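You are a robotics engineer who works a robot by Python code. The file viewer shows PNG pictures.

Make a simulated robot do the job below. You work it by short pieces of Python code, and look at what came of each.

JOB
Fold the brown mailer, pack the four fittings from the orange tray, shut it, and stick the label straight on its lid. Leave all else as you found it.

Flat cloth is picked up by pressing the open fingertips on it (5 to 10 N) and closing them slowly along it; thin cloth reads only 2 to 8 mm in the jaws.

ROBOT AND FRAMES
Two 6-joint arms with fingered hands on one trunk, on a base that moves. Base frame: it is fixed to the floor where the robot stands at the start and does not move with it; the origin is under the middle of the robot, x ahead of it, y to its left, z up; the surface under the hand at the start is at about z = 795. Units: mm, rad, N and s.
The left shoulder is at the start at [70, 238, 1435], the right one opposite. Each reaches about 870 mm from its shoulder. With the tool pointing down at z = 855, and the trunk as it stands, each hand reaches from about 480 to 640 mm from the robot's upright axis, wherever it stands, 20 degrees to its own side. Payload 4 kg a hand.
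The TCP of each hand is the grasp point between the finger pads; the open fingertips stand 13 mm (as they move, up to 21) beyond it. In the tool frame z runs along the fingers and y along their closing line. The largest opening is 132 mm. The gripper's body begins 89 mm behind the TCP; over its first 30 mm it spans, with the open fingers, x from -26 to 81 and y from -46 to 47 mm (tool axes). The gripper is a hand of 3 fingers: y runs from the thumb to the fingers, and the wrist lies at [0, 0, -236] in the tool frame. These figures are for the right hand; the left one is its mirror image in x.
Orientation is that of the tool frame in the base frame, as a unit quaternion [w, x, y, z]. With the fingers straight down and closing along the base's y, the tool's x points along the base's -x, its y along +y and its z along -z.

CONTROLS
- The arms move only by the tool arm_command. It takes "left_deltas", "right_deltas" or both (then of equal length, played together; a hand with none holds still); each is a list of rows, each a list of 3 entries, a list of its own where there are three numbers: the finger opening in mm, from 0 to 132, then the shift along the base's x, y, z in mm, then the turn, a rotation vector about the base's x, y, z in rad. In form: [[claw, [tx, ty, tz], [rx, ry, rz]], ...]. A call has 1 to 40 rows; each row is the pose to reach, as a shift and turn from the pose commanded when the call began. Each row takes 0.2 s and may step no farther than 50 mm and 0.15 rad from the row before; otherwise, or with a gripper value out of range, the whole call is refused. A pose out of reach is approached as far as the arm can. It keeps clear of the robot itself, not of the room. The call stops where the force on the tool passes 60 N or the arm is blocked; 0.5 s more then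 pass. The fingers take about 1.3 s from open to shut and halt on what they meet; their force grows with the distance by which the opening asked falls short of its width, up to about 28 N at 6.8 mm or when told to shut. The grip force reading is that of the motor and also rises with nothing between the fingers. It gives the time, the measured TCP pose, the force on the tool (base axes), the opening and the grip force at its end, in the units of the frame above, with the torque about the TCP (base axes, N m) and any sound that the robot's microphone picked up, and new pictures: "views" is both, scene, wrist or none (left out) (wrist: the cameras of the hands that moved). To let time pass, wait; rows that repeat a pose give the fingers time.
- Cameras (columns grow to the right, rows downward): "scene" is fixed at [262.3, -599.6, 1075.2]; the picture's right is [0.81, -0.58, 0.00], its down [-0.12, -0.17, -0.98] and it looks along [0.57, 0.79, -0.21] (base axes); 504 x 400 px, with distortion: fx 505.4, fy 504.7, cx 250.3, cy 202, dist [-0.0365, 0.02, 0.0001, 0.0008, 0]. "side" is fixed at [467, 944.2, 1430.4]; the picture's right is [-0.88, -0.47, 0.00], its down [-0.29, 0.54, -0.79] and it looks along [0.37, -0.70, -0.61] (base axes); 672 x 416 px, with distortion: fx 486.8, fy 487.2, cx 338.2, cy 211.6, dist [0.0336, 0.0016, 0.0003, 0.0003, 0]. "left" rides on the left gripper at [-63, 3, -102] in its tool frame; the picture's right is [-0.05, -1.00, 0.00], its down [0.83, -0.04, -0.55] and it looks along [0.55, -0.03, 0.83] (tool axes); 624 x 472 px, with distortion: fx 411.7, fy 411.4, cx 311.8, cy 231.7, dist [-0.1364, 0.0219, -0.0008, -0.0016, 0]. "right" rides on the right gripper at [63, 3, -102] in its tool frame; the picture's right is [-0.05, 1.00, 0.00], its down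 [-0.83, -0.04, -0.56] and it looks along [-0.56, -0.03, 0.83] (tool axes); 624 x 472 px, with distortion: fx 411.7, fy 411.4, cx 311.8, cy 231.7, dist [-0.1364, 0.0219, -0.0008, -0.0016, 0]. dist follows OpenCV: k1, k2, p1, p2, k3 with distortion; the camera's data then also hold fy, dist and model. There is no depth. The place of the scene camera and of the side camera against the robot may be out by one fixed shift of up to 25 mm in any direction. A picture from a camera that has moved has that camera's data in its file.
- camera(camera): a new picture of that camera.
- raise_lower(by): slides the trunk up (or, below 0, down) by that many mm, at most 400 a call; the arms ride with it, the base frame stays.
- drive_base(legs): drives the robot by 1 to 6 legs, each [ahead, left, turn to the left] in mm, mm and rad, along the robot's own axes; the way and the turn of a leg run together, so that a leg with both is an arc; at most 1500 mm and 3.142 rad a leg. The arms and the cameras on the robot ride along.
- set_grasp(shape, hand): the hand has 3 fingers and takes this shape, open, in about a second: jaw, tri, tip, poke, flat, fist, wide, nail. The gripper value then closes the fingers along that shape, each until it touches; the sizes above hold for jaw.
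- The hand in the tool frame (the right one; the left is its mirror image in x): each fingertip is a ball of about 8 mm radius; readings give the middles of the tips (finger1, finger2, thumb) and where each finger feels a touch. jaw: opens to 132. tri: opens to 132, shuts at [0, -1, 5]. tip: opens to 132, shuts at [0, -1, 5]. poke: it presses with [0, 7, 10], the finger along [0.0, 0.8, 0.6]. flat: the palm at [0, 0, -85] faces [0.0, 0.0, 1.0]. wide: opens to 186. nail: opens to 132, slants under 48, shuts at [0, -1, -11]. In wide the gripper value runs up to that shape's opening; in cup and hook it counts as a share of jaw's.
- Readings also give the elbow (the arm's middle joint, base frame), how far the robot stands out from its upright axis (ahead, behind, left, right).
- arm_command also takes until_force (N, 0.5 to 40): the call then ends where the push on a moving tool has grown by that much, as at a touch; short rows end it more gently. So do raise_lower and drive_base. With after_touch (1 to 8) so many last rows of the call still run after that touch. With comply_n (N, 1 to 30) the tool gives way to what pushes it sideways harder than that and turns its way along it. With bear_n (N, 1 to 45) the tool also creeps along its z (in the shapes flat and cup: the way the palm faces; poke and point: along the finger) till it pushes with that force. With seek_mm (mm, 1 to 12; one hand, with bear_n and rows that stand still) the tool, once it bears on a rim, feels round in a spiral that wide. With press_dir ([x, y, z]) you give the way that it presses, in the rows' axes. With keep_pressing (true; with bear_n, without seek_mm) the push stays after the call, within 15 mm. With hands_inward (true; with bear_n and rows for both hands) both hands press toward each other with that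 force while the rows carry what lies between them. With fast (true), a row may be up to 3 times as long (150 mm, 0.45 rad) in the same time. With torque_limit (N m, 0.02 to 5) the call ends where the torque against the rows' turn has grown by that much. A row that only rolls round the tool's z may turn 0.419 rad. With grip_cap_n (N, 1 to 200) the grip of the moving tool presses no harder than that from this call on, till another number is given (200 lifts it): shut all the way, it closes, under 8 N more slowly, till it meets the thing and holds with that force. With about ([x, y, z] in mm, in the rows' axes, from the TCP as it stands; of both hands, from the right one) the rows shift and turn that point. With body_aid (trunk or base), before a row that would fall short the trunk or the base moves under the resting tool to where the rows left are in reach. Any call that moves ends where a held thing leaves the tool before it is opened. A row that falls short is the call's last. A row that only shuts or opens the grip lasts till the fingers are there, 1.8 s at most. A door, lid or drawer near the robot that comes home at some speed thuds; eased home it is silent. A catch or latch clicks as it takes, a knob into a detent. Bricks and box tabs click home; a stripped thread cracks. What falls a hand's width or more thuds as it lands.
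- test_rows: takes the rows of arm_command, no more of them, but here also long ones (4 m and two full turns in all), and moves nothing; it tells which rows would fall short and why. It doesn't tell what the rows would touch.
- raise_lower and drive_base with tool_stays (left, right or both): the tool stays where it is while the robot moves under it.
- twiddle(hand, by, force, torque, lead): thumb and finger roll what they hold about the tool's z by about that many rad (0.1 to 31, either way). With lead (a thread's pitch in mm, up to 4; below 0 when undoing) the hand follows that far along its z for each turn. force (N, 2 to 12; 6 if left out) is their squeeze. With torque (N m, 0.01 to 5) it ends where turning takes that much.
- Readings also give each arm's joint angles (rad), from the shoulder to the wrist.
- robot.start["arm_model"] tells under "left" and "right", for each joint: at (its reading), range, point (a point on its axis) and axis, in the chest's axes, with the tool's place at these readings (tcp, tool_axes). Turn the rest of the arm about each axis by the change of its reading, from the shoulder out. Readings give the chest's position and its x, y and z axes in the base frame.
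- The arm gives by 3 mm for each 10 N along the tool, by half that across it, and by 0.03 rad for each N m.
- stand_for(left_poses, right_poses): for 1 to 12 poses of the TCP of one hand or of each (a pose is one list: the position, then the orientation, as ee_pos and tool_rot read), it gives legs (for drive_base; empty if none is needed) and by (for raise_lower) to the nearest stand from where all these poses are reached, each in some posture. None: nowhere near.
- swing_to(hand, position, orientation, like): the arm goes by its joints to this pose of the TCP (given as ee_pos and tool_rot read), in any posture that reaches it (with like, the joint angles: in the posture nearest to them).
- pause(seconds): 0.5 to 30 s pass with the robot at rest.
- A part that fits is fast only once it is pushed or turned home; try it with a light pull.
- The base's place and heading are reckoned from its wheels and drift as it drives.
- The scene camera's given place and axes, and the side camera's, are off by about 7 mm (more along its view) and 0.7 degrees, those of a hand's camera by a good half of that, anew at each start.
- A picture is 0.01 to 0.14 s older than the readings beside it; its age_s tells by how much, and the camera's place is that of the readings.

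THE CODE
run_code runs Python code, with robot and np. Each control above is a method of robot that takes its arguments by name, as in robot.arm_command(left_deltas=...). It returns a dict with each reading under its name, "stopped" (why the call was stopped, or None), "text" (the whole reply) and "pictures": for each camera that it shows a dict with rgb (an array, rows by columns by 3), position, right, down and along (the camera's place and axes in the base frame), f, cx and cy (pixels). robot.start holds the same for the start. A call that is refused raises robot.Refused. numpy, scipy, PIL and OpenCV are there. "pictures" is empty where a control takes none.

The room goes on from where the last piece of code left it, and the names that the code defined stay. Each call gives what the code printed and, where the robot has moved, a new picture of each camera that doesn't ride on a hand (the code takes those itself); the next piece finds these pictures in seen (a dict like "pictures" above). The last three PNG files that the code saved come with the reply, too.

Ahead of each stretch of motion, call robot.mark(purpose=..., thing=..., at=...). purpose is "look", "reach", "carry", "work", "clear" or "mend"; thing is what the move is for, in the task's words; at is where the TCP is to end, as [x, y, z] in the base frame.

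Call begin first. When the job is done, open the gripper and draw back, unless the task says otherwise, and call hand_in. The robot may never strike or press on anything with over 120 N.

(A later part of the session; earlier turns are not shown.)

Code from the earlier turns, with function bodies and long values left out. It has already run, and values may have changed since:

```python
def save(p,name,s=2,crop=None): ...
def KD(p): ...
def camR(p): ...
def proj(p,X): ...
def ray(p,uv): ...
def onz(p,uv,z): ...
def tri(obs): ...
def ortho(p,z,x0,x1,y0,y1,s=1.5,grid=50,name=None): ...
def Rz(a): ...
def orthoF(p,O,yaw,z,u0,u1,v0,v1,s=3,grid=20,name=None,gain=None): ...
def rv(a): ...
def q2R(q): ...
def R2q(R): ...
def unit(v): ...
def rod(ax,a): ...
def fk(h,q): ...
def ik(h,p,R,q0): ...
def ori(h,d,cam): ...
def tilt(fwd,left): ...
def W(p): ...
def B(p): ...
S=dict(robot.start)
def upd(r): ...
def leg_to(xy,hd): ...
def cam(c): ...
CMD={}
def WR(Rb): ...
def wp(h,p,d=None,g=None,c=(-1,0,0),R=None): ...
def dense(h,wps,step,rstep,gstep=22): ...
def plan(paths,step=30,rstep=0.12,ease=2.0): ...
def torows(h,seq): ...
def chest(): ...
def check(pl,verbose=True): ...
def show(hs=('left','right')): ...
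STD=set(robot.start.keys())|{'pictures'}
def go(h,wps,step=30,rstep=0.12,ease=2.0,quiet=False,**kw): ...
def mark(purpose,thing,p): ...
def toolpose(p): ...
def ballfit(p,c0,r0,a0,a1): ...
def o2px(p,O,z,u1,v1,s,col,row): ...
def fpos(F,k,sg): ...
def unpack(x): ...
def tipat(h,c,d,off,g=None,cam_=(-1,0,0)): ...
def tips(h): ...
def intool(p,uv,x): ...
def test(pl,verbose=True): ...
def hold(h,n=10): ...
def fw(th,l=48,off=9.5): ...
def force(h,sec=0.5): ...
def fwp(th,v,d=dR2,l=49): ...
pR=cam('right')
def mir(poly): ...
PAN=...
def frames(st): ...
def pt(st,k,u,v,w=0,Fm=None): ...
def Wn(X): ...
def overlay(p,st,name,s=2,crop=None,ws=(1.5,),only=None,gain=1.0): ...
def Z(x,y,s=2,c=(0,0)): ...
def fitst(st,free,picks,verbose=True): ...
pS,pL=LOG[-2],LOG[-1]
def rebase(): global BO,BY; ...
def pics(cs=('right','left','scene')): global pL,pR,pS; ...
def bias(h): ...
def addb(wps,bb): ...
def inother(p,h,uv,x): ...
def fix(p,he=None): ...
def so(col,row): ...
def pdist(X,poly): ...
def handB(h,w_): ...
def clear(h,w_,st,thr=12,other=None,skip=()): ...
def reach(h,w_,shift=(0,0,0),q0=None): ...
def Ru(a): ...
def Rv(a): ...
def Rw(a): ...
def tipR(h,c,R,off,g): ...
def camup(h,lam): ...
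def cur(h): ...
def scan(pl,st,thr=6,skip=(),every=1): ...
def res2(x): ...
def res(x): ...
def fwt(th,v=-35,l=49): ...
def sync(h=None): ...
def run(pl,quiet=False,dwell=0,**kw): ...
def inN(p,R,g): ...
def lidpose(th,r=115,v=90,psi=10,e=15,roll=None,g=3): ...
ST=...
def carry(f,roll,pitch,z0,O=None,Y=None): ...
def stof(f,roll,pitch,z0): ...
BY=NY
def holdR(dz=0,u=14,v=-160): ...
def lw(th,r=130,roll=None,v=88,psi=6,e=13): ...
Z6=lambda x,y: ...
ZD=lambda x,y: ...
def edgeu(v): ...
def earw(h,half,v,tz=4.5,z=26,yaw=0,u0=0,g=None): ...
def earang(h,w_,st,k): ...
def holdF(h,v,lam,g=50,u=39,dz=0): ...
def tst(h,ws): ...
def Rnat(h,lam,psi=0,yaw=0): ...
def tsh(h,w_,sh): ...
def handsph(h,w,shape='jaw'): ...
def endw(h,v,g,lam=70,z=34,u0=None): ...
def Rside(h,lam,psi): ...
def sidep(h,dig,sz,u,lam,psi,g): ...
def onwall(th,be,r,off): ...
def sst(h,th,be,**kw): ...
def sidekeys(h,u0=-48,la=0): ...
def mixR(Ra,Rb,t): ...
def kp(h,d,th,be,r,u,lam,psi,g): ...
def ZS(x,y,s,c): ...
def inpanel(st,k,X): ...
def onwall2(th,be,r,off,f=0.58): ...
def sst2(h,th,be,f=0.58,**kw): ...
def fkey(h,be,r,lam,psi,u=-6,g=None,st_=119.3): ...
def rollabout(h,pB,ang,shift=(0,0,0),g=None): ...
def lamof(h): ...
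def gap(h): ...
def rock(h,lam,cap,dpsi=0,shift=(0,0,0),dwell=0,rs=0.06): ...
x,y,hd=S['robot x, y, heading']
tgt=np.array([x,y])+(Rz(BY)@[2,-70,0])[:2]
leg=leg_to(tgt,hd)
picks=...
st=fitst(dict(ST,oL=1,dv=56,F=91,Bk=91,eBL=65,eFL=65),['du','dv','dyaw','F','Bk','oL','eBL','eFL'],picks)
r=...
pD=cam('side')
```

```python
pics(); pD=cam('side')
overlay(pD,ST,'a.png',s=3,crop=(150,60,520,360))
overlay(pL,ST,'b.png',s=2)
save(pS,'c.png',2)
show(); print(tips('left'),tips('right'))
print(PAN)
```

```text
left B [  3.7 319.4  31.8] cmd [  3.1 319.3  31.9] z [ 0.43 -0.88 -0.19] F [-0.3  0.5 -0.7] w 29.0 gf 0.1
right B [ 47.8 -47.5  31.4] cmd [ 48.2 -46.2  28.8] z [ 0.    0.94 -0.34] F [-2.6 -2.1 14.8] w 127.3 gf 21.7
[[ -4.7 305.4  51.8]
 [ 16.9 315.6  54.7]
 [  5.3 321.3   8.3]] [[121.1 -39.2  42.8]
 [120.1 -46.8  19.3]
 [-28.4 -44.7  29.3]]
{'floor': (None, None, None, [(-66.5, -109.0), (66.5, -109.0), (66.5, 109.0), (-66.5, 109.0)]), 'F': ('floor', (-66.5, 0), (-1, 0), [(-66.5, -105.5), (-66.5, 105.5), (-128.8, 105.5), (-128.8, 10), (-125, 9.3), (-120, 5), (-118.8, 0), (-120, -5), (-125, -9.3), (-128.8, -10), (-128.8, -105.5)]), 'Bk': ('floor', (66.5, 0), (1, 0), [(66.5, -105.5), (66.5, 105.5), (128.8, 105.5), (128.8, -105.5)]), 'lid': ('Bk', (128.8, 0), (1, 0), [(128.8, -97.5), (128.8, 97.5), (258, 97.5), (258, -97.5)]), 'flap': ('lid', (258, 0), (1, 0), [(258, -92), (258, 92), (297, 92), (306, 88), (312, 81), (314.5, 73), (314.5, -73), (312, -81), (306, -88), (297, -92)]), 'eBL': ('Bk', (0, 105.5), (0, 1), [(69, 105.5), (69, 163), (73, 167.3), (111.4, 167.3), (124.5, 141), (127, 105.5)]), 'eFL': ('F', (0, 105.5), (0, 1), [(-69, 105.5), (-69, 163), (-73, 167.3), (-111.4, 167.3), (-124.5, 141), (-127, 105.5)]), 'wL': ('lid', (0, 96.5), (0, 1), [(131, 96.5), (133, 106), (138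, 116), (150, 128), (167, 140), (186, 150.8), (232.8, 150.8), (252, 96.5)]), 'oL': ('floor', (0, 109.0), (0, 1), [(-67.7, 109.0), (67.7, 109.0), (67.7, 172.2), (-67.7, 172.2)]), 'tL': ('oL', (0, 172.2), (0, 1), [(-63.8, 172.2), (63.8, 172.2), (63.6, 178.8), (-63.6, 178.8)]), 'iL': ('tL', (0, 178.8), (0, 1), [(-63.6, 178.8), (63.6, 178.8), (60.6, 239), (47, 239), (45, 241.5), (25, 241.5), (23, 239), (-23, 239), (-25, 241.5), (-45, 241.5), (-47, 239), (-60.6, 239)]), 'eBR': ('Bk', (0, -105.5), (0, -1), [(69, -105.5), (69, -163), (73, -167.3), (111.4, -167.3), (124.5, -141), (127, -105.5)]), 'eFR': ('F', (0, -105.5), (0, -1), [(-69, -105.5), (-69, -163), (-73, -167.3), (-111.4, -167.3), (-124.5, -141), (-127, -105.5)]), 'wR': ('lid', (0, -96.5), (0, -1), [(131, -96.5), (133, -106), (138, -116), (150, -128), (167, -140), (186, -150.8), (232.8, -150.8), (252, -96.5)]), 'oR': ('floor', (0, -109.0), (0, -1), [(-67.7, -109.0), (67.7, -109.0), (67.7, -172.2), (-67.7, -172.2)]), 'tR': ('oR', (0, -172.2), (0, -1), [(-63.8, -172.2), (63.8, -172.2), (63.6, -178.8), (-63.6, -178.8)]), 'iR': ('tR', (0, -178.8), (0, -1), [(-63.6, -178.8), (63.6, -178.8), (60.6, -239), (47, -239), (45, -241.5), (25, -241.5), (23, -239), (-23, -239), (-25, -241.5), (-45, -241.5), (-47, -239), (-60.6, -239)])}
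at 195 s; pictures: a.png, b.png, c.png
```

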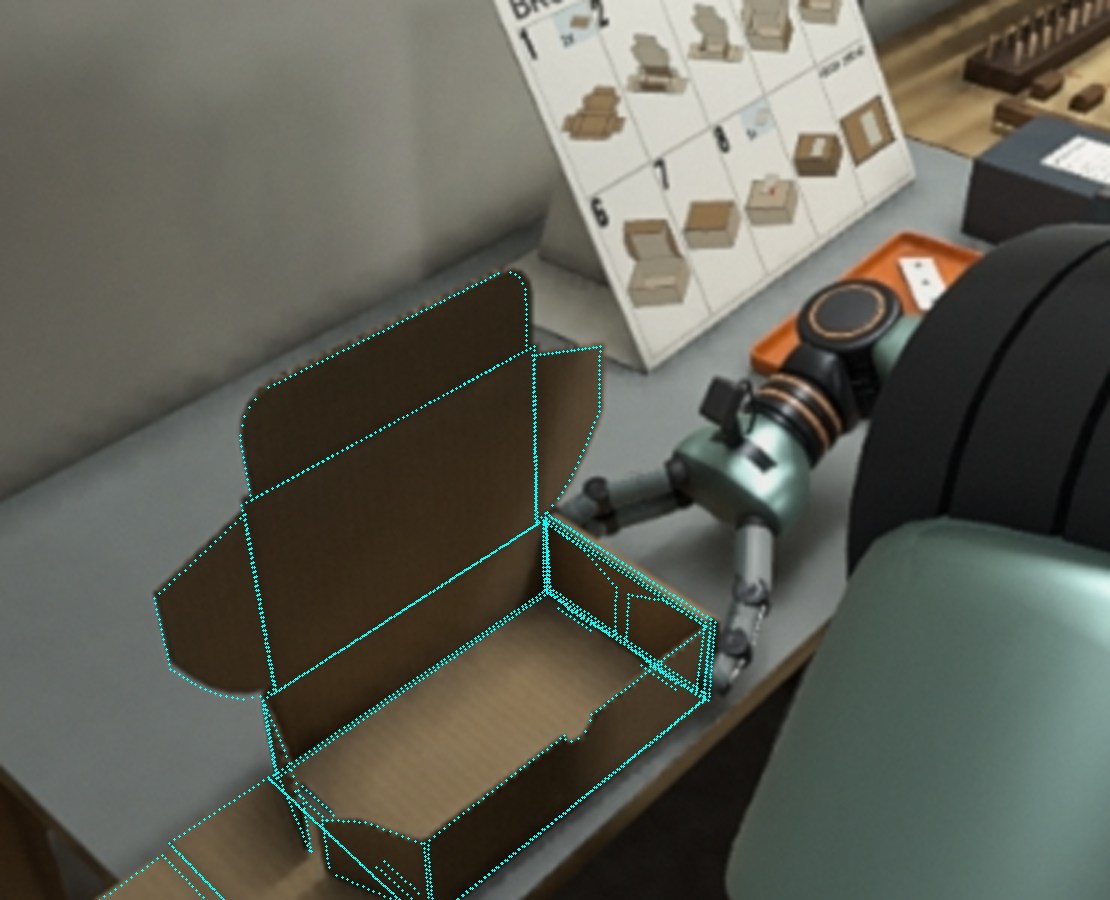

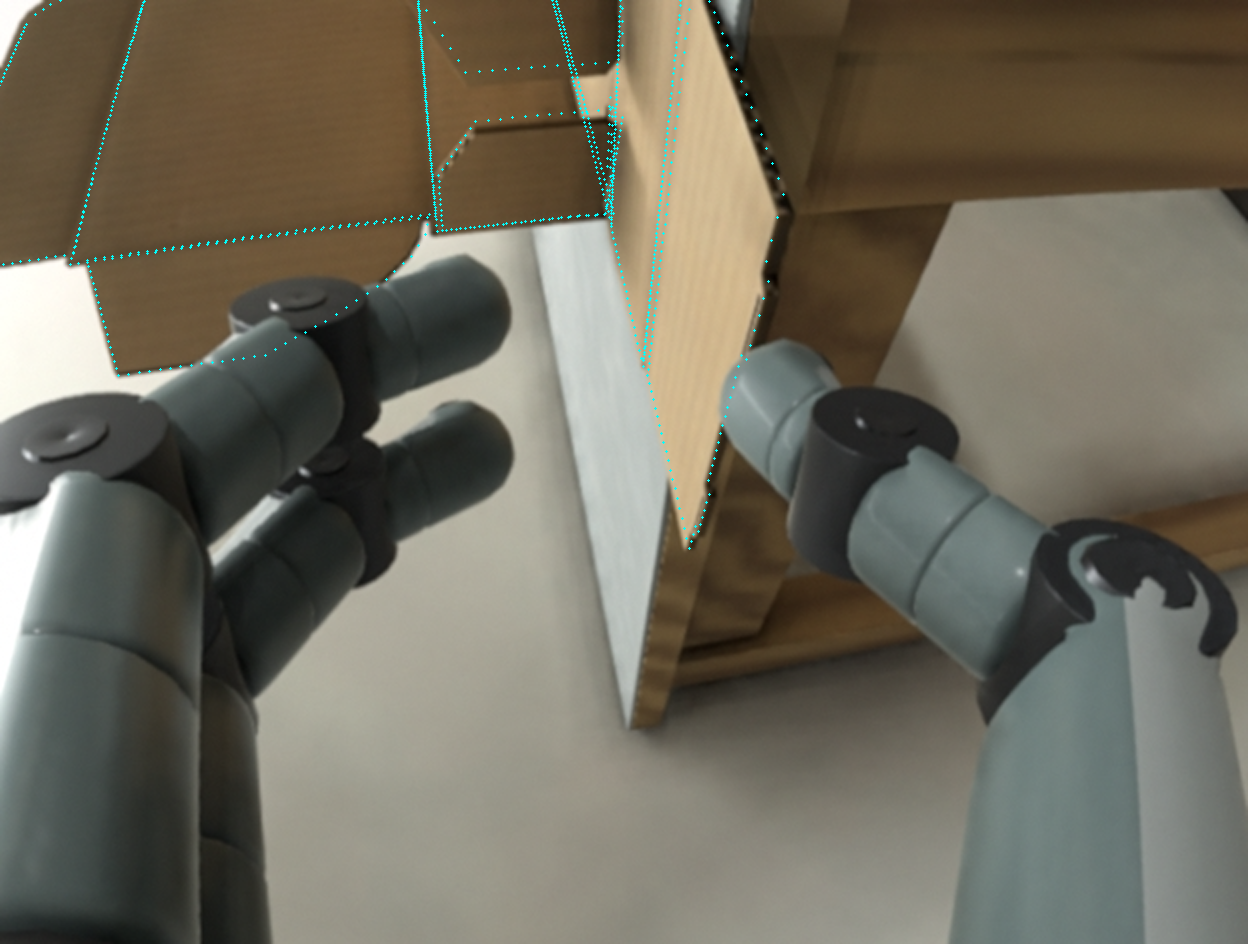

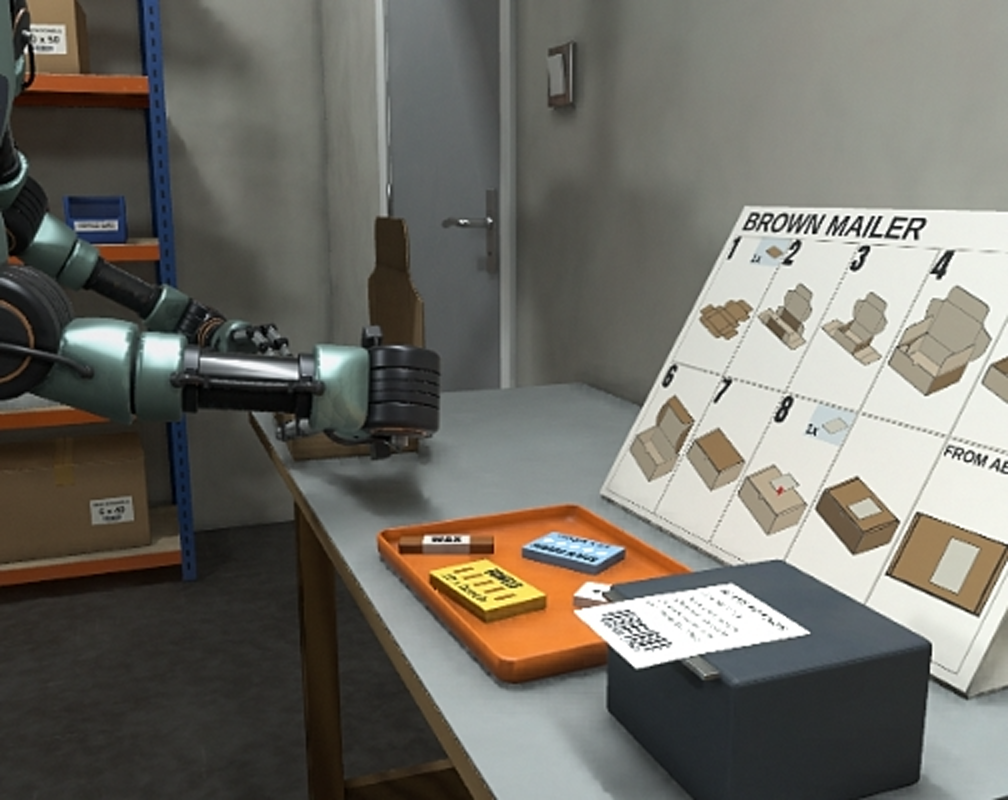

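```python
h='left'
def stL(th,be,ear=71,f=0.58,**kw):
    s=sst2('left',th,be,f); s['eFL']=s['eBL']=ear; s.update(kw); return s
def tpw(h,w_):
    p,R,g=w_; sg=-1 if h=='right' else 1
    o=[(-12,g/2+8.3,4.7),(12,g/2+8.3,4.7),(0,-(g/2+9.3),3.7)]
    X=np.array([B(p+R@np.array(a)) for a in o]); X=(X-[ST['du'],ST['dv'],0])@Rw(ST['dyaw']); return X.round(0).tolist()
K=[(-3.5,0,48,-12,78,25,30),(1,5,50,-10,75,24,32),(2,20,52,-8,66,20,36),(3,40,50,-4,52,14,44),(3,60,42,0,38,8,50),(2,65,30,0,25,4,55),(1,65,22,0,16,0,55)]
for th,be,r,u,lam,psi,g in K:
    w_=sidep(h,'t',onwall2(th,be,r,10.5),u,lam,psi,g)
    print((th,be,r),tpw(h,w_),reach(h,w_),tst(h,[w_]),clear(h,w_,stL(max(th,0),be),8))
```

```text
(-3.5, 0, 48) [[-22.0, 204.0, 30.0], [-1.0, 214.0, 32.0], [-12.0, 219.0, -16.0]] ([-0.16, 0.65, 0.0, 1.15, 2.26, -1.26, -2.11], 0, np.float64(0.61)) ok {'iL': (6, 'th_0tip')}
(1, 5, 50) [[-21.0, 205.0, 44.0], [1.0, 214.0, 46.0], [-10.0, 223.0, -3.0]] ([-0.19, 0.7, 0.0, 1.24, 2.24, -1.21, -2.06], 0, np.float64(0.62)) ok {'iL': (-1, 'th_0tip')}
(2, 20, 52) [[-19.0, 198.0, 59.0], [4.0, 206.0, 63.0], [-8.0, 225.0, 13.0]] ([-0.23, 0.79, 0.0, 1.42, 2.11, -1.12, -1.91], 0, np.float64(0.76)) ok {'iL': (-1, 'th_0tip')}
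(3, 40, 50) [[-15.0, 176.0, 76.0], [8.0, 181.0, 79.0], [-4.0, 217.0, 30.0]] ([-0.2, 0.85, 0.0, 1.64, 1.77, -1.12, -1.6], 0, np.float64(0.87)) ok {'iL': (-1, 'th_0tip')}
(3, 60, 42) [[-12.0, 148.0, 75.0], [12.0, 150.0, 78.0], [0.0, 203.0, 36.0]] ([-0.06, 0.73, 0.0, 1.78, 1.34, -1.37, -1.33], 0, np.float64(0.64)) ok {'iL': (-1, 'th_0tip')}
(2, 65, 30) [[-12.0, 129.0, 54.0], [12.0, 130.0, 56.0], [0.0, 196.0, 25.0]] ([0.04, 0.52, 0.0, 1.82, 0.95, -1.65, -1.26], 0, np.float64(0.36)) ok {'eBL': (1, 'f2_0tip'), 'eFL': (-1, 'f1_0tip'), 'iL': (-1, 'th_0tip')}
(1, 65, 22) [[-12.0, 123.0, 36.0], [12.0, 123.0, 36.0], [0.0, 193.0, 17.0]] ([0.12, 0.35, 0.0, 1.79, 0.65, -1.84, -1.31], 0, np.float64(0.17)) ok {'eBL': (-8, 'f2_0tip'), 'eFL': (-8, 'f1_0tip'), 'iL': (-2, 'th_1'), 'table': (7, 'th_0tip')}
at 195 s; pictures: scene, side
```

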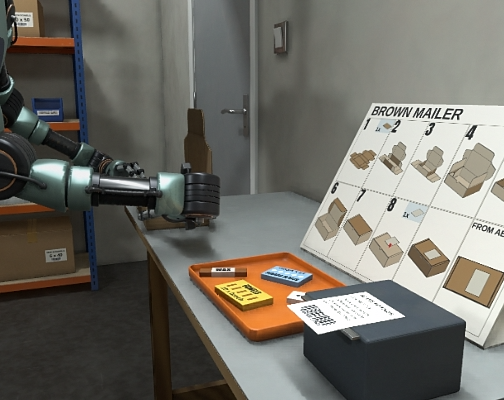

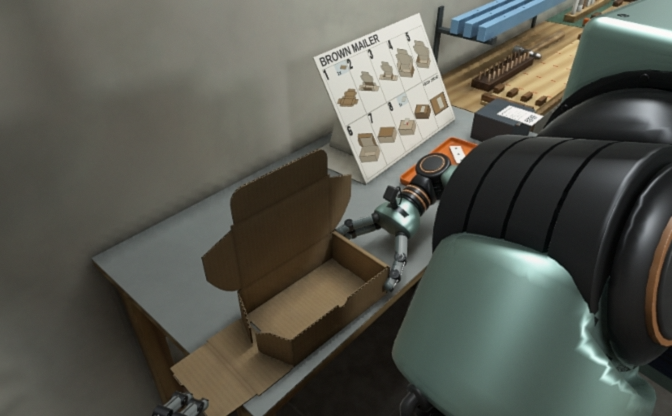

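```python
h='left'
kt=lambda th,be,r,u,lam,psi,g: sidep('left','t',onwall2(th,be,r,10.5),u,lam,psi,g)
wa=sidep(h,'t',(244,-14),-13,78,25,30)
w0=sidep(h,'t',(224,-14),-12,78,25,30)
pl=plan({h:[wa,w0]},step=16,ease=1); scan(pl,ST,6); check(pl)
ws=[wa,w0,kt(1,5,52,-10,75,24,32),kt(2,20,52,-8,66,20,36),kt(3,36,51,-5,55,15,42)]
pl=plan({h:ws},step=[16,14,10,10,10],rstep=0.1,ease=1.5); check(pl)
mark('work','left side wall of the brown mailer',B(ws[-1][0]))
r=run(pl,grip_cap_n=20)
pics(); pD=cam('side'); show(); print(tips('left'))
s=stL(3,36)
overlay(pD,s,'a.png',s=4,crop=(130,220,420,416))
overlay(pL,s,'b.png',s=2)
```

```text
left clear: {}
left rows 5 min margin 0.45 at 0, err 0.0, max dq 0.08 q [-0.16  0.66  0.    1.14  2.26 -1.27 -2.11]
left rows 11 min margin 0.44 at 0, err 0.0, max dq 0.12 q [-0.21  0.85  0.    1.6   1.86 -1.11 -1.67]
stopped: None {'left_touch': [None, None, [1.3, -29.7, -18.1]], 'right_still pressing with': 16, 'right_touch': [[12.0, 65.6, -7.8], [-11.7, 66.0, -2.2], [-0.5, -69.1, -6.0]]}
t 198.0
left B [ 42.3 261.   55.2] cmd [ 42.  261.3  54.1] z [ 0.26 -0.79 -0.55] F [ 0.5  1.3 -0.3] w 43.7 gf 0.0
left B [ 42.3 261.   55.2] cmd [ 42.3 261.   55.2] z [ 0.26 -0.79 -0.55] F [ 0.5  1.3 -0.3] w 43.7 gf 0.0
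right B [ 46.8 -48.2  30.1] cmd [ 47.2 -46.7  27.6] z [ 0.    0.94 -0.34] F [-3.  -3.  14.1] w 127.0 gf 21.9
[[ 31.9 237.   73.1]
 [ 54.7 243.5  78.1]
 [ 43.  276.3  26.6]]
at 198 s; pictures: scene, side, a.png, b.png
```

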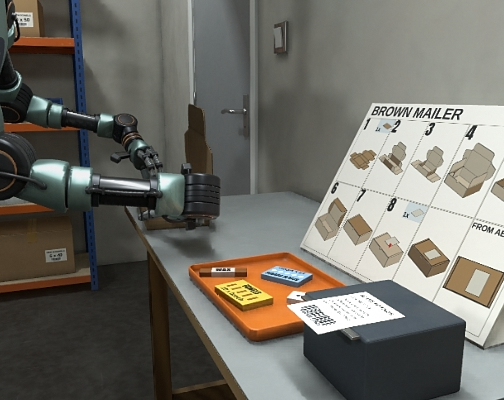

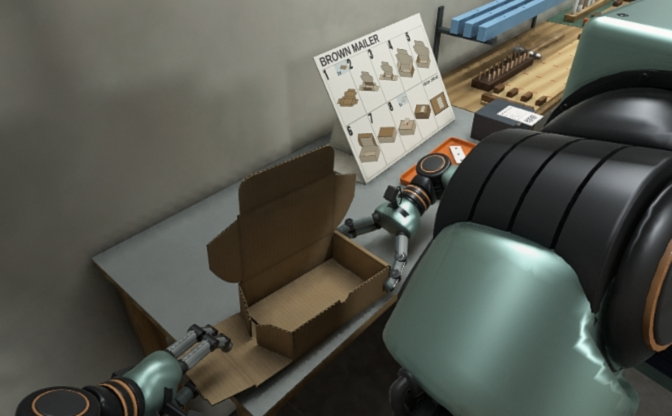

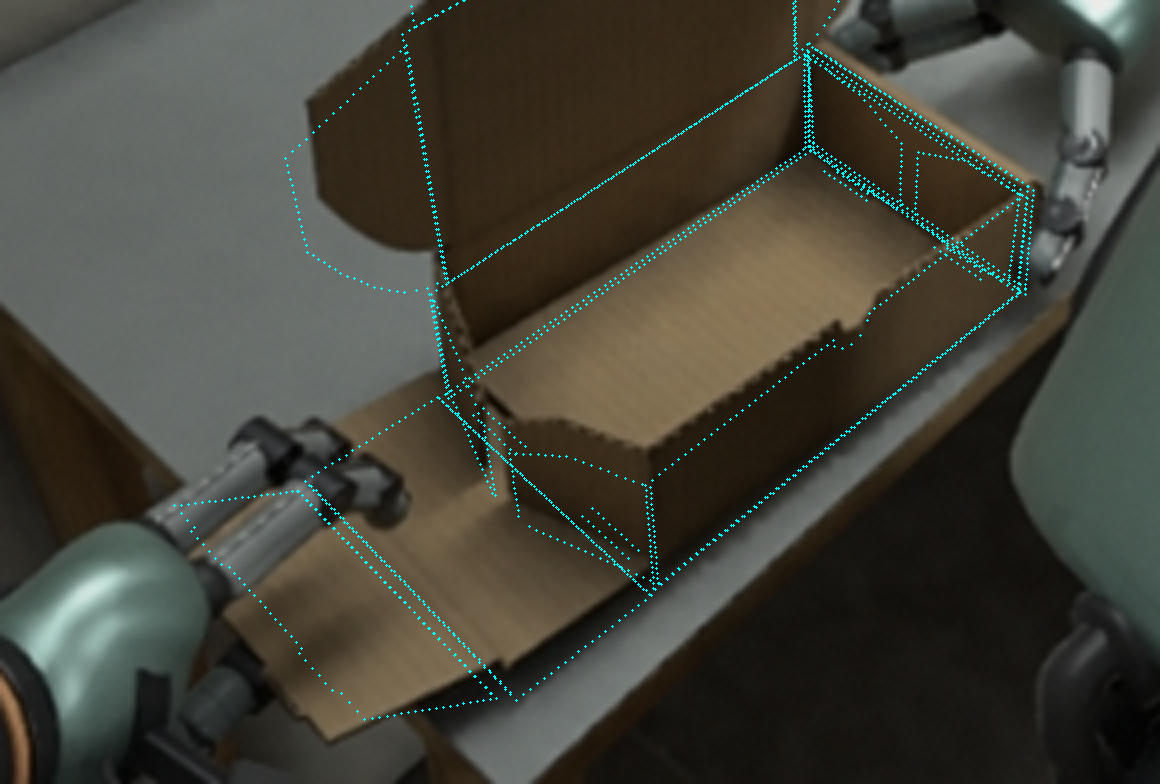

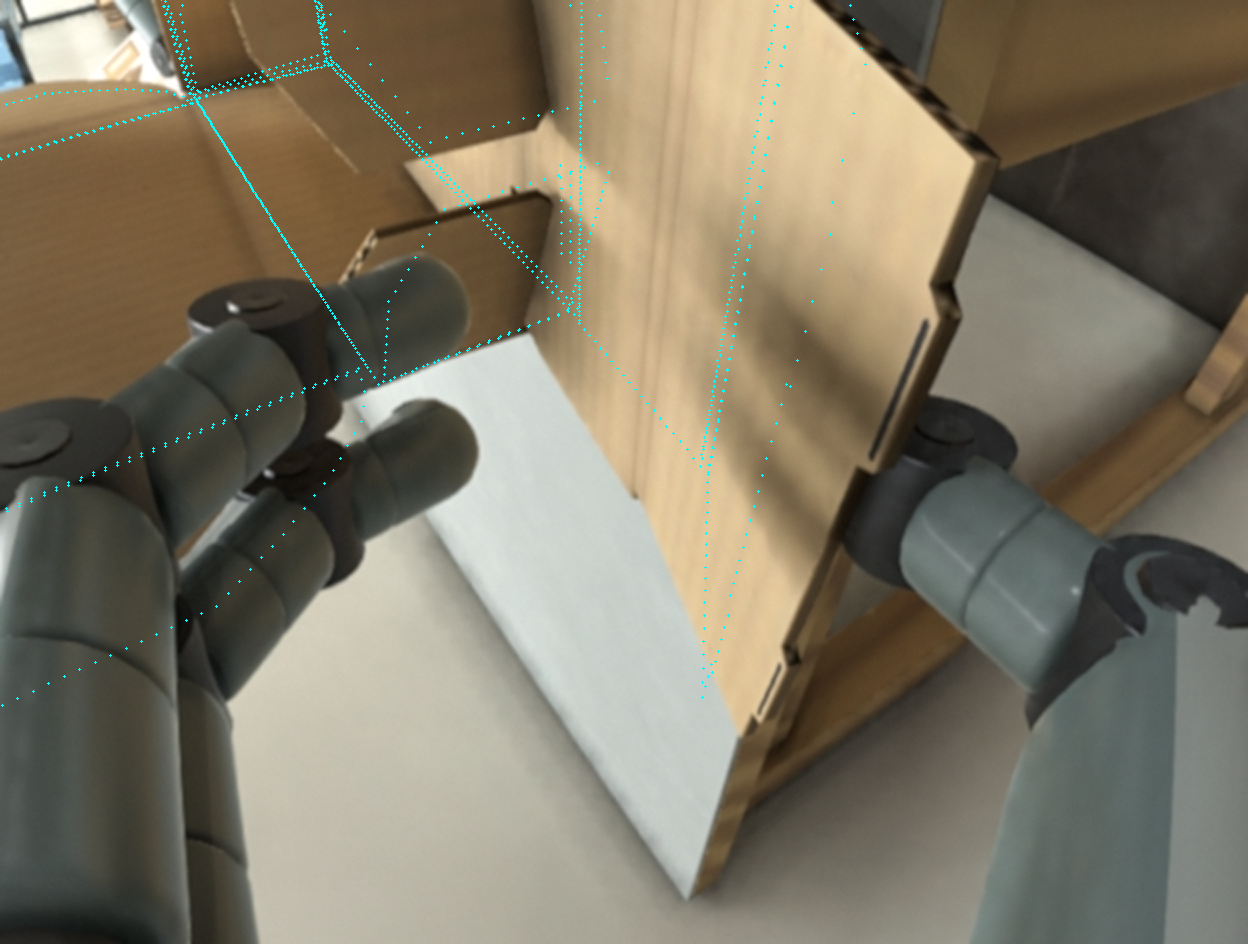

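```python
c0=(130,220)
pk=[(pD,'F',(-128.8,105.5,0),ZS(648,447,4,c0)),(pD,'iL',(-60.6,239,0),ZS(330,742,4,c0)),(pD,'oL',(-67.7,172.2,0),ZS(505,665,4,c0)),
(pD,'wL',(232.8,150.8,0),ZS(308,100,4,c0)),(pD,'wL',(186,150.8,0),ZS(320,197,4,c0)),(pD,'floor',(-68,-110,-1.5),ZS(1027,292,4,c0)),(pD,'oR',(-67.7,-172.2,0),ZS(1038,187,4,c0)),
(pL,'iL',(-60.6,239,1.5),Z(980,155)),(pL,'iL',(60.6,239,1.5),Z(687,897)),(pL,'oL',(67.7,172.2,1.5),Z(636,497)),(pL,'oL',(67.7,109,1.5),Z(530,335)),
(pL,'eBL',(111.4,167.3,-1.5),Z(376,238)),(pL,'eBL',(71,166,-1.5),Z(550,205)),(pL,'eFL',(-111.4,167.3,-1.5),Z(357,172))]
s=dict(ST); s.update(roll=4,dz=7,tL=5,iL=5)
s1=fitst(s,['roll','dz','du','dv','dyaw','oL','tL','iL','eBL','eFL'],pk)
overlay(pD,s1,'a.png',s=4,crop=(130,220,420,416))
overlay(pL,s1,'b.png',s=2)
save(pR,'c.png',2)
print(force('left'),force('right'))
```

```text
{'roll': 4.1, 'dz': 7.8, 'du': 45.4, 'dv': 57.5, 'dyaw': -1.3, 'oL': 2.3, 'tL': 12.7, 'iL': -1.7, 'eBL': 69.6, 'eFL': 65.3} res [  0.5   1.8  -0.7   0.7  -0.1   1.4  -1.5  -0.3  -1.1   0.7   0.5   1.8
   1.3   0.3  -0.9   0.1  25.5 -76.7  -0.3   1.6   1.1   3.6  -1.2   4.6
  -0.1  -0.9   0.1  -2.5]
left mean F [-0.23  0.74 -0.56] touch [None, None, [0.9, -29.1, -18.0]]
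right mean F [-2.11 -3.91 14.99] touch [[12.4, 66.3, -8.1], [-10.6, 65.9, -2.1], [0.0, -69.4, -5.8]]
[-0.22935289  0.73511717 -0.56      ] [-2.11318929 -3.90558972 14.99      ]
at 199 s; pictures: scene, side, a.png, b.png, c.png
```

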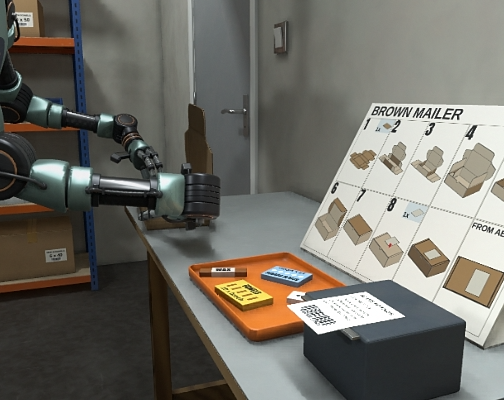

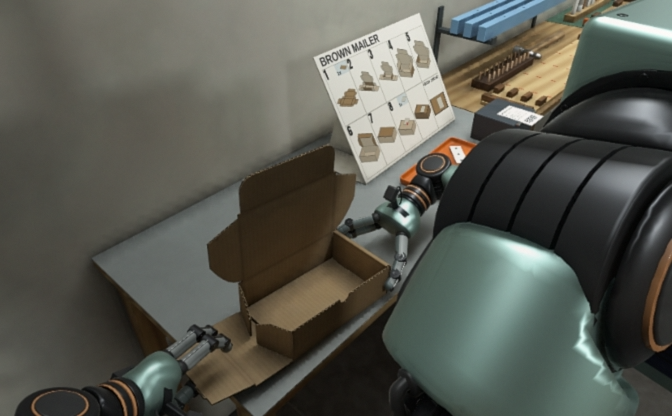

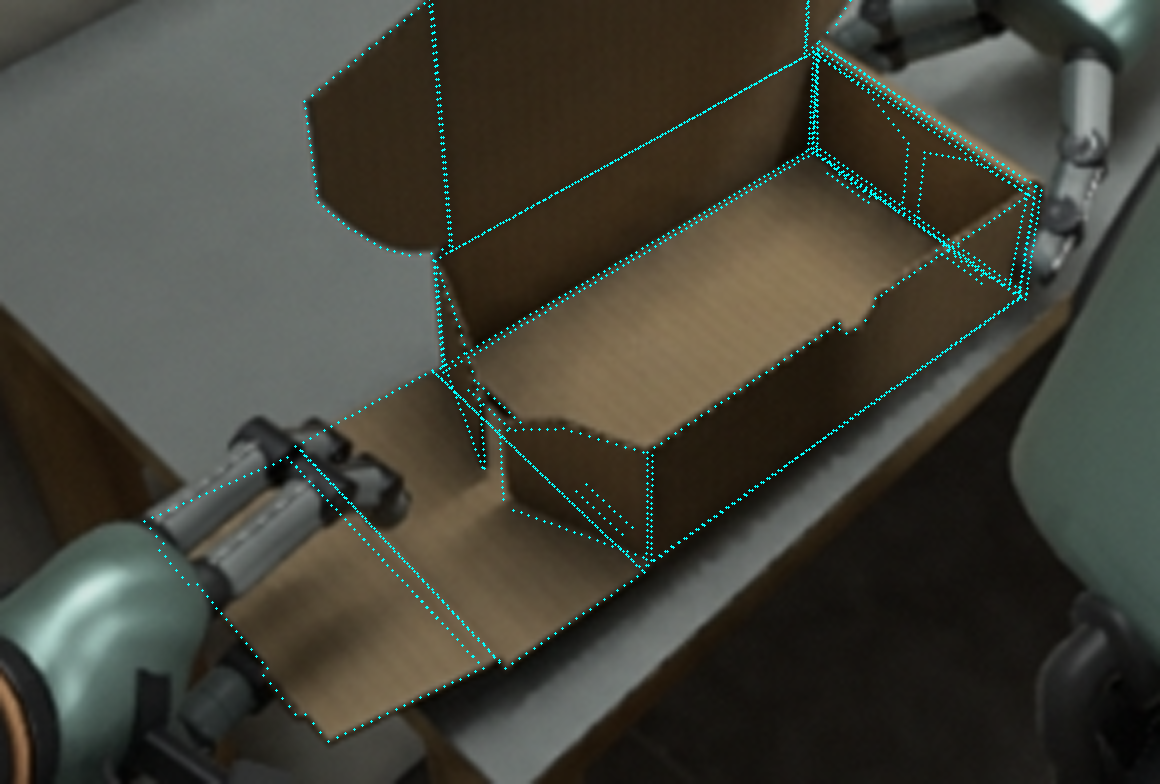

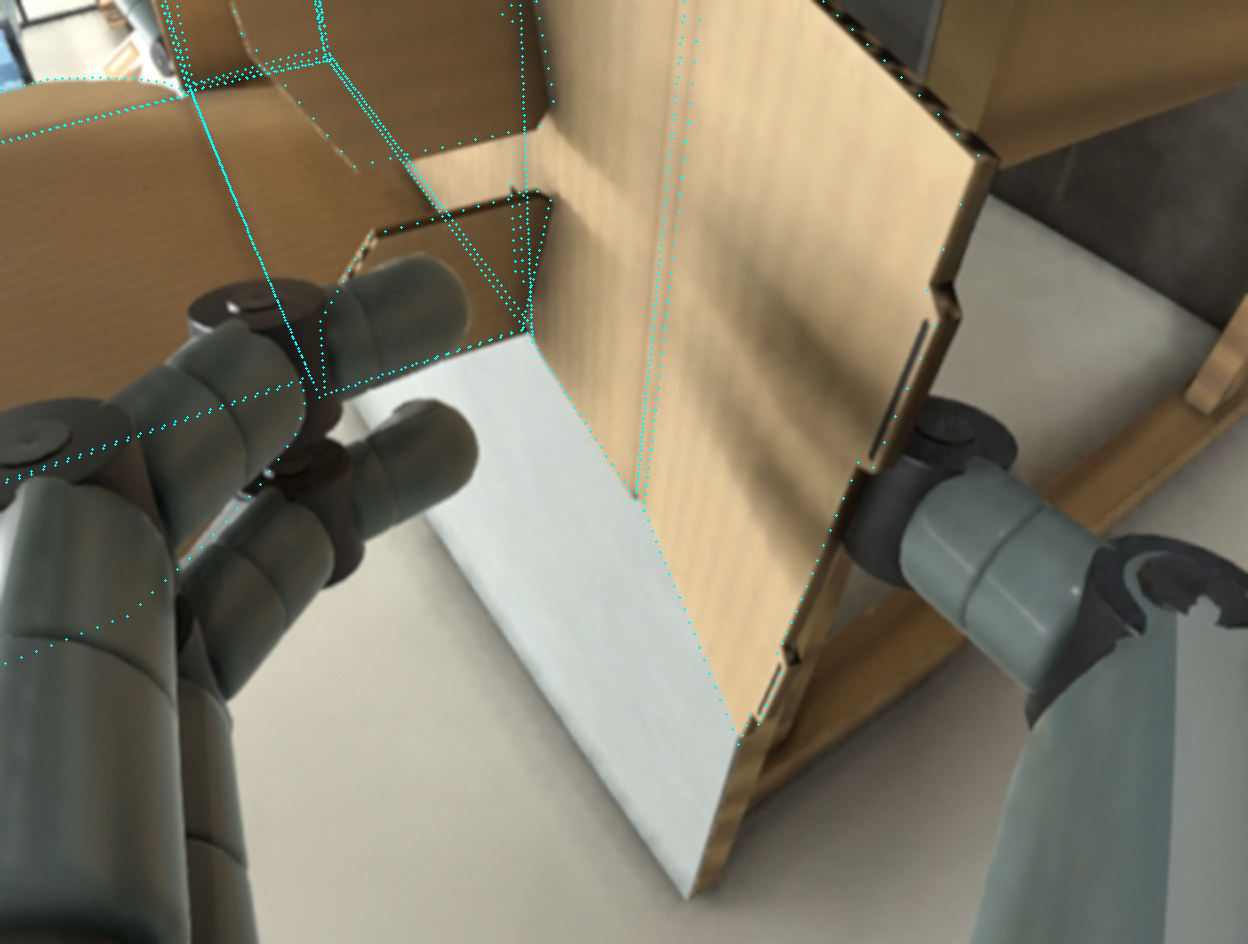

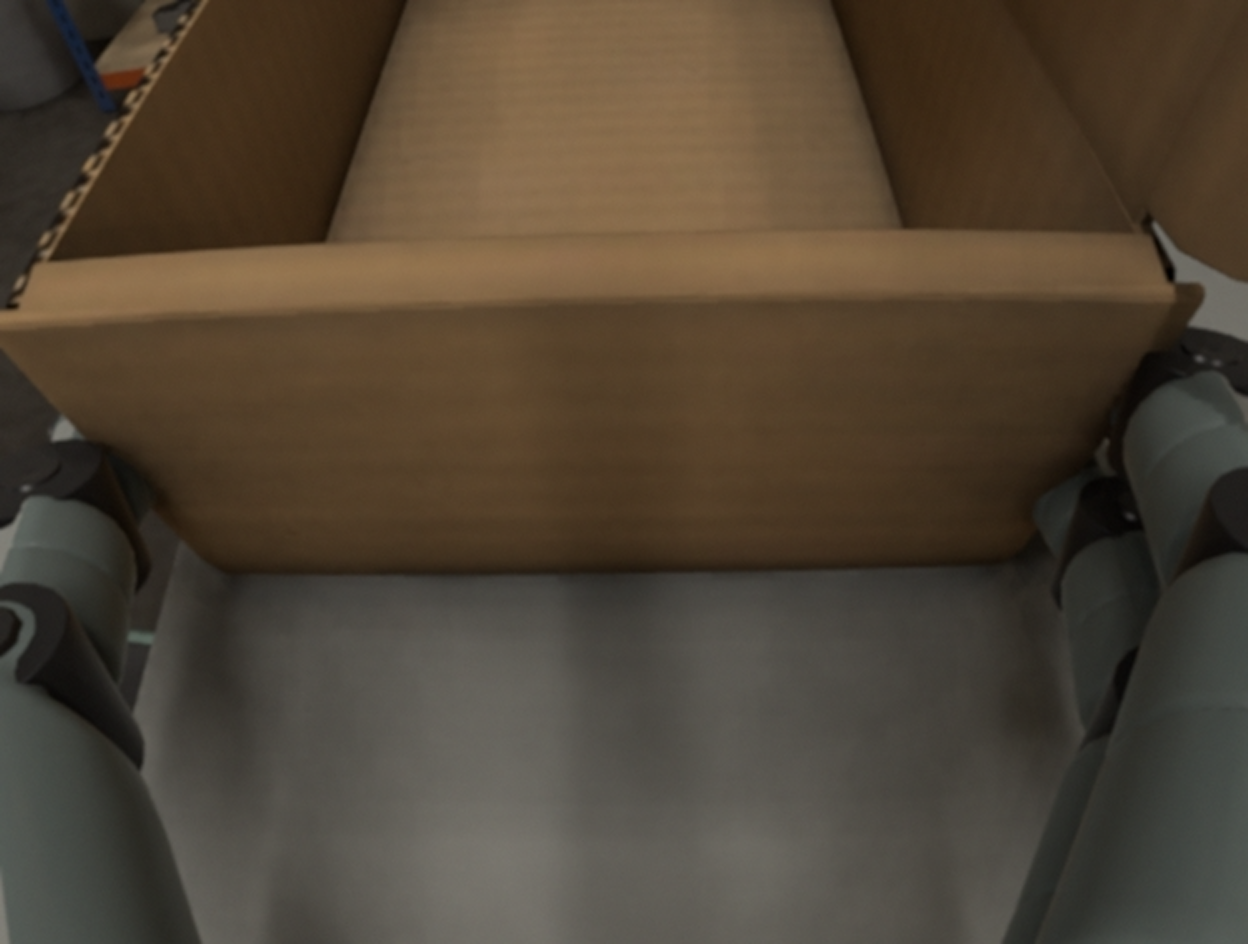

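```python
h='left'
ST.update(du=45.6,dv=57.2,dyaw=-1.0,eBL=69.6,eFL=66)
t=tpw(h,cur(h)); print(t)
for r_ in (40,50,60): 
    X=pt(s1,'iL',0,172.2+r_); print(r_,(X-[ST['du'],ST['dv'],0]).round(1))
def kpin(th,be,r,u,lam,psi,g=0): return sidep('left','t',onwall2(th,be,r,9.3),u,lam,psi,g)
wA=sidep(h,'t',(218.5,26.5),-3,50,10,0)
K=[(1,36,48,-3,35,10),(0.5,50,48,-3,23,10),(0.5,66,48,-3,10,10)]
print(tpw(h,wA),reach(h,wA),tst(h,[wA]),clear(h,wA,s1,8))
for k in K:
    w_=kpin(*k); print(k,tpw(h,w_),reach(h,w_),tst(h,[w_]),clear(h,w_,stL(k[0],k[1],68),8))
o,nm=handsph('left',3)
for a,n in zip(o,nm): print(n,a.round(0))
```

```text
[[-17.0, 181.0, 74.0], [6.0, 186.0, 78.0], [-6.0, 218.0, 29.0]]
40 [  4.6 209.8  36.2]
50 [  4.9 219.4  39.2]
60 [  5.1 228.9  42.2]
[[-15.0, 205.0, 38.0], [9.0, 208.0, 41.0], [-3.0, 218.0, 26.0]] ([-0.11, 0.8, 0.0, 1.51, 1.7, -1.27, -1.66], 0, np.float64(0.74)) ok {'iL': (-8, 'f1_0')}
(1, 36, 48, -3, 35, 10) [[-15.0, 201.0, 30.0], [9.0, 203.0, 34.0], [-3.0, 217.0, 23.0]] ([-0.12, 0.78, 0.0, 1.71, 1.35, -1.28, -1.42], 0, np.float64(0.73)) ok {'iL': (-9, 'th_0tip')}
(0.5, 50, 48, -3, 23, 10) [[-15.0, 194.0, 35.0], [9.0, 196.0, 39.0], [-3.0, 211.0, 31.0]] ([-0.08, 0.7, 0.0, 1.87, 1.04, -1.43, -1.26], 0, np.float64(0.57)) ok {'iL': (-9, 'th_0tip')}
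(0.5, 66, 48, -3, 10, 10) [[-15.0, 185.0, 40.0], [9.0, 185.0, 45.0], [-3.0, 202.0, 40.0]] ([-0.02, 0.49, 0.0, 1.98, 0.64, -1.69, -1.24], 0, np.float64(0.31)) ok {'iL': (-9, 'th_0tip')}
f1_0tip [-12.  10.   4.   8.]
f1_0 [-12.  14.  -1.   8.]
f1_0 [-12.  18.  -6.   8.]
f1_0 [-12.  22. -11.   8.]
f1_1 [-12.  26. -17.  10.]
f1_1 [-12.  29. -24.  10.]
f1_1 [-12.  33. -32.  10.]
f1_1 [-12.  36. -39.  10.]
f1_2 [-12.  39. -47.  12.]
f1_2 [-12.  38. -58.  11.]
f1_2 [-12.  36. -70.  11.]
f1_2 [-12.  35. -81.  11.]
f2_0tip [12. 10.  4.  8.]
f2_0 [12. 14. -1.  8.]
f2_0 [12. 18. -6.  8.]
f2_0 [ 12.  22. -11.   8.]
f2_1 [ 12.  26. -17.  10.]
f2_1 [ 12.  29. -24.  10.]
f2_1 [ 12.  33. -32.  10.]
f2_1 [ 12.  36. -39.  10.]
f2_2 [ 12.  39. -47.  12.]
f2_2 [ 12.  38. -58.  11.]
f2_2 [ 12.  36. -70.  11.]
f2_2 [ 12.  35. -81.  11.]
th_0tip [ -0. -10.   4.   9.]
th_0 [ -0. -12.  -2.   8.]
th_0 [ -0. -14.  -8.   9.]
th_0 [ -0. -17. -14.   9.]
th_1 [ -0. -19. -20.  10.]
th_1 [ -0. -24. -27.  10.]
th_1 [ -0. -29. -33.  10.]
th_1 [ -0. -34. -40.  11.]
th_2 [ -0. -39. -47.  12.]
th_2 [ -0. -37. -58.  11.]
th_2 [ -0. -34. -70.  11.]
th_2 [ -0. -32. -81.  11.]
body [  -0.  -20. -110.   28.]
body [  -0.  -20. -130.   28.]
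body [  -0.    0. -110.   28.]
body [  -0.    0. -130.   28.]
body [  -0.   20. -110.   28.]
body [  -0.   20. -130.   28.]
cuff [  -0.    0. -150.   34.]
cuff [  -0.    0. -175.   34.]
cuff [  -0.    0. -200.   34.]
wrist [  -0.    0. -236.   55.]
cam [ -68.    3. -106.   17.]
cam [ -45.    0. -114.    8.]
block [  38.    0. -120.   13.]
at 199 s; pictures: scene, side
```

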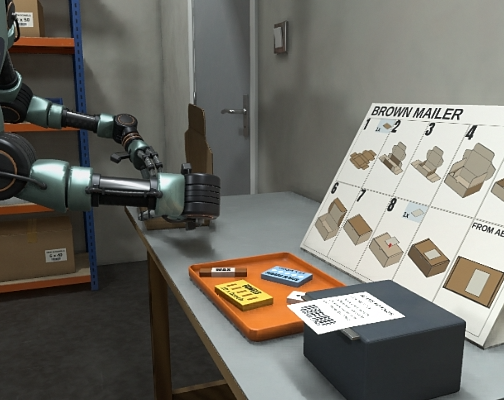

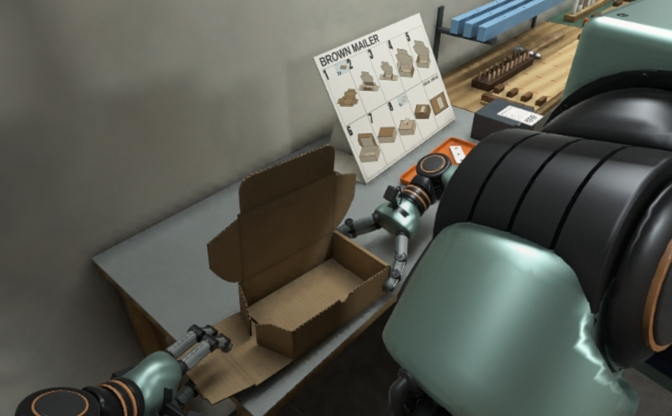

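```python
w_=kpin(0.5,50,48,-3,23,10); X,r_,nm=handB('left',w_); s=stL(0.5,50,68)
for n in ('th_0tip','f1_0tip','f2_0tip'):
    i=nm.index(n); print(n,X[i].round(1),inpanel(s,'iL',X[i]))
print(s)
```

```text
th_0tip [ 46.2 259.9  34.4] [ -2.9 217.   -0.6]
f1_0tip [ 34.4 259.3  32.5] [-14.7 215.   -1.1]
f2_0tip [ 58.1 260.5  36.3] [  8.9 219.    0. ]
{'F': 89.0577385576357, 'Bk': 90.12379732179723, 'lid': 0.0, 'flap': 0.0, 'eBL': 68, 'eFL': 68, 'wL': 0.0, 'oL': 0.5, 'tL': 28.999999999999996, 'iL': 21.000000000000004, 'eBR': 90, 'eFR': 90, 'wR': 0.0, 'oR': 90, 'tR': 90, 'iR': 90, 'du': 45.6, 'dv': 57.2, 'dyaw': -1.0}
at 199 s; pictures: none, as the robot has not moved
```

```python
h='left'
ws=[sidep(h,'t',(218.5,26.5),-3,49,10,0),kpin(1,36,48,-3,35,10)]
pl=plan({h:ws},step=[7,5],rstep=0.08,ease=1); check(pl)
mark('work','inner left wall of the brown mailer',B(ws[-1][0]))
r=run(pl,grip_cap_n=14,dwell=1)
pics(); pD=cam('side'); print(tpw(h,cur(h)),tips('left'))
s=stL(1,36,68)
overlay(pD,s,'a.png',s=4,crop=(130,220,420,416))
overlay(pL,s,'b.png',s=2)
```

```text
left rows 8 min margin 0.73 at 7, err 0.0, max dq 0.10 q [-0.12  0.78  0.    1.71  1.35 -1.28 -1.42]
stopped: None {'left_touch': [[-12.8, 5.4, 8.3], [10.4, 3.1, 5.9], [0.6, -4.4, -1.6]], 'right_still pressing with': 16, 'right_touch': [[11.4, 66.9, -8.4], [-11.5, 66.2, -0.9], [0.7, -68.9, -4.8]]}
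t 201.3
left B [ 46.9 269.2  30.1] cmd [ 45.6 268.7  30.9] z [ 0.16 -0.57 -0.81] F [-0.4  2.1  0. ] w 14.0 gf 14.0
[[-13.0, 196.0, 33.0], [10.0, 198.0, 37.0], [-2.0, 223.0, 18.0]] [[ 35.4 257.3  32.7]
 [ 59.2 261.2  34.7]
 [ 47.  276.8  23.6]]
at 201 s; pictures: scene, side, a.png, b.png
```

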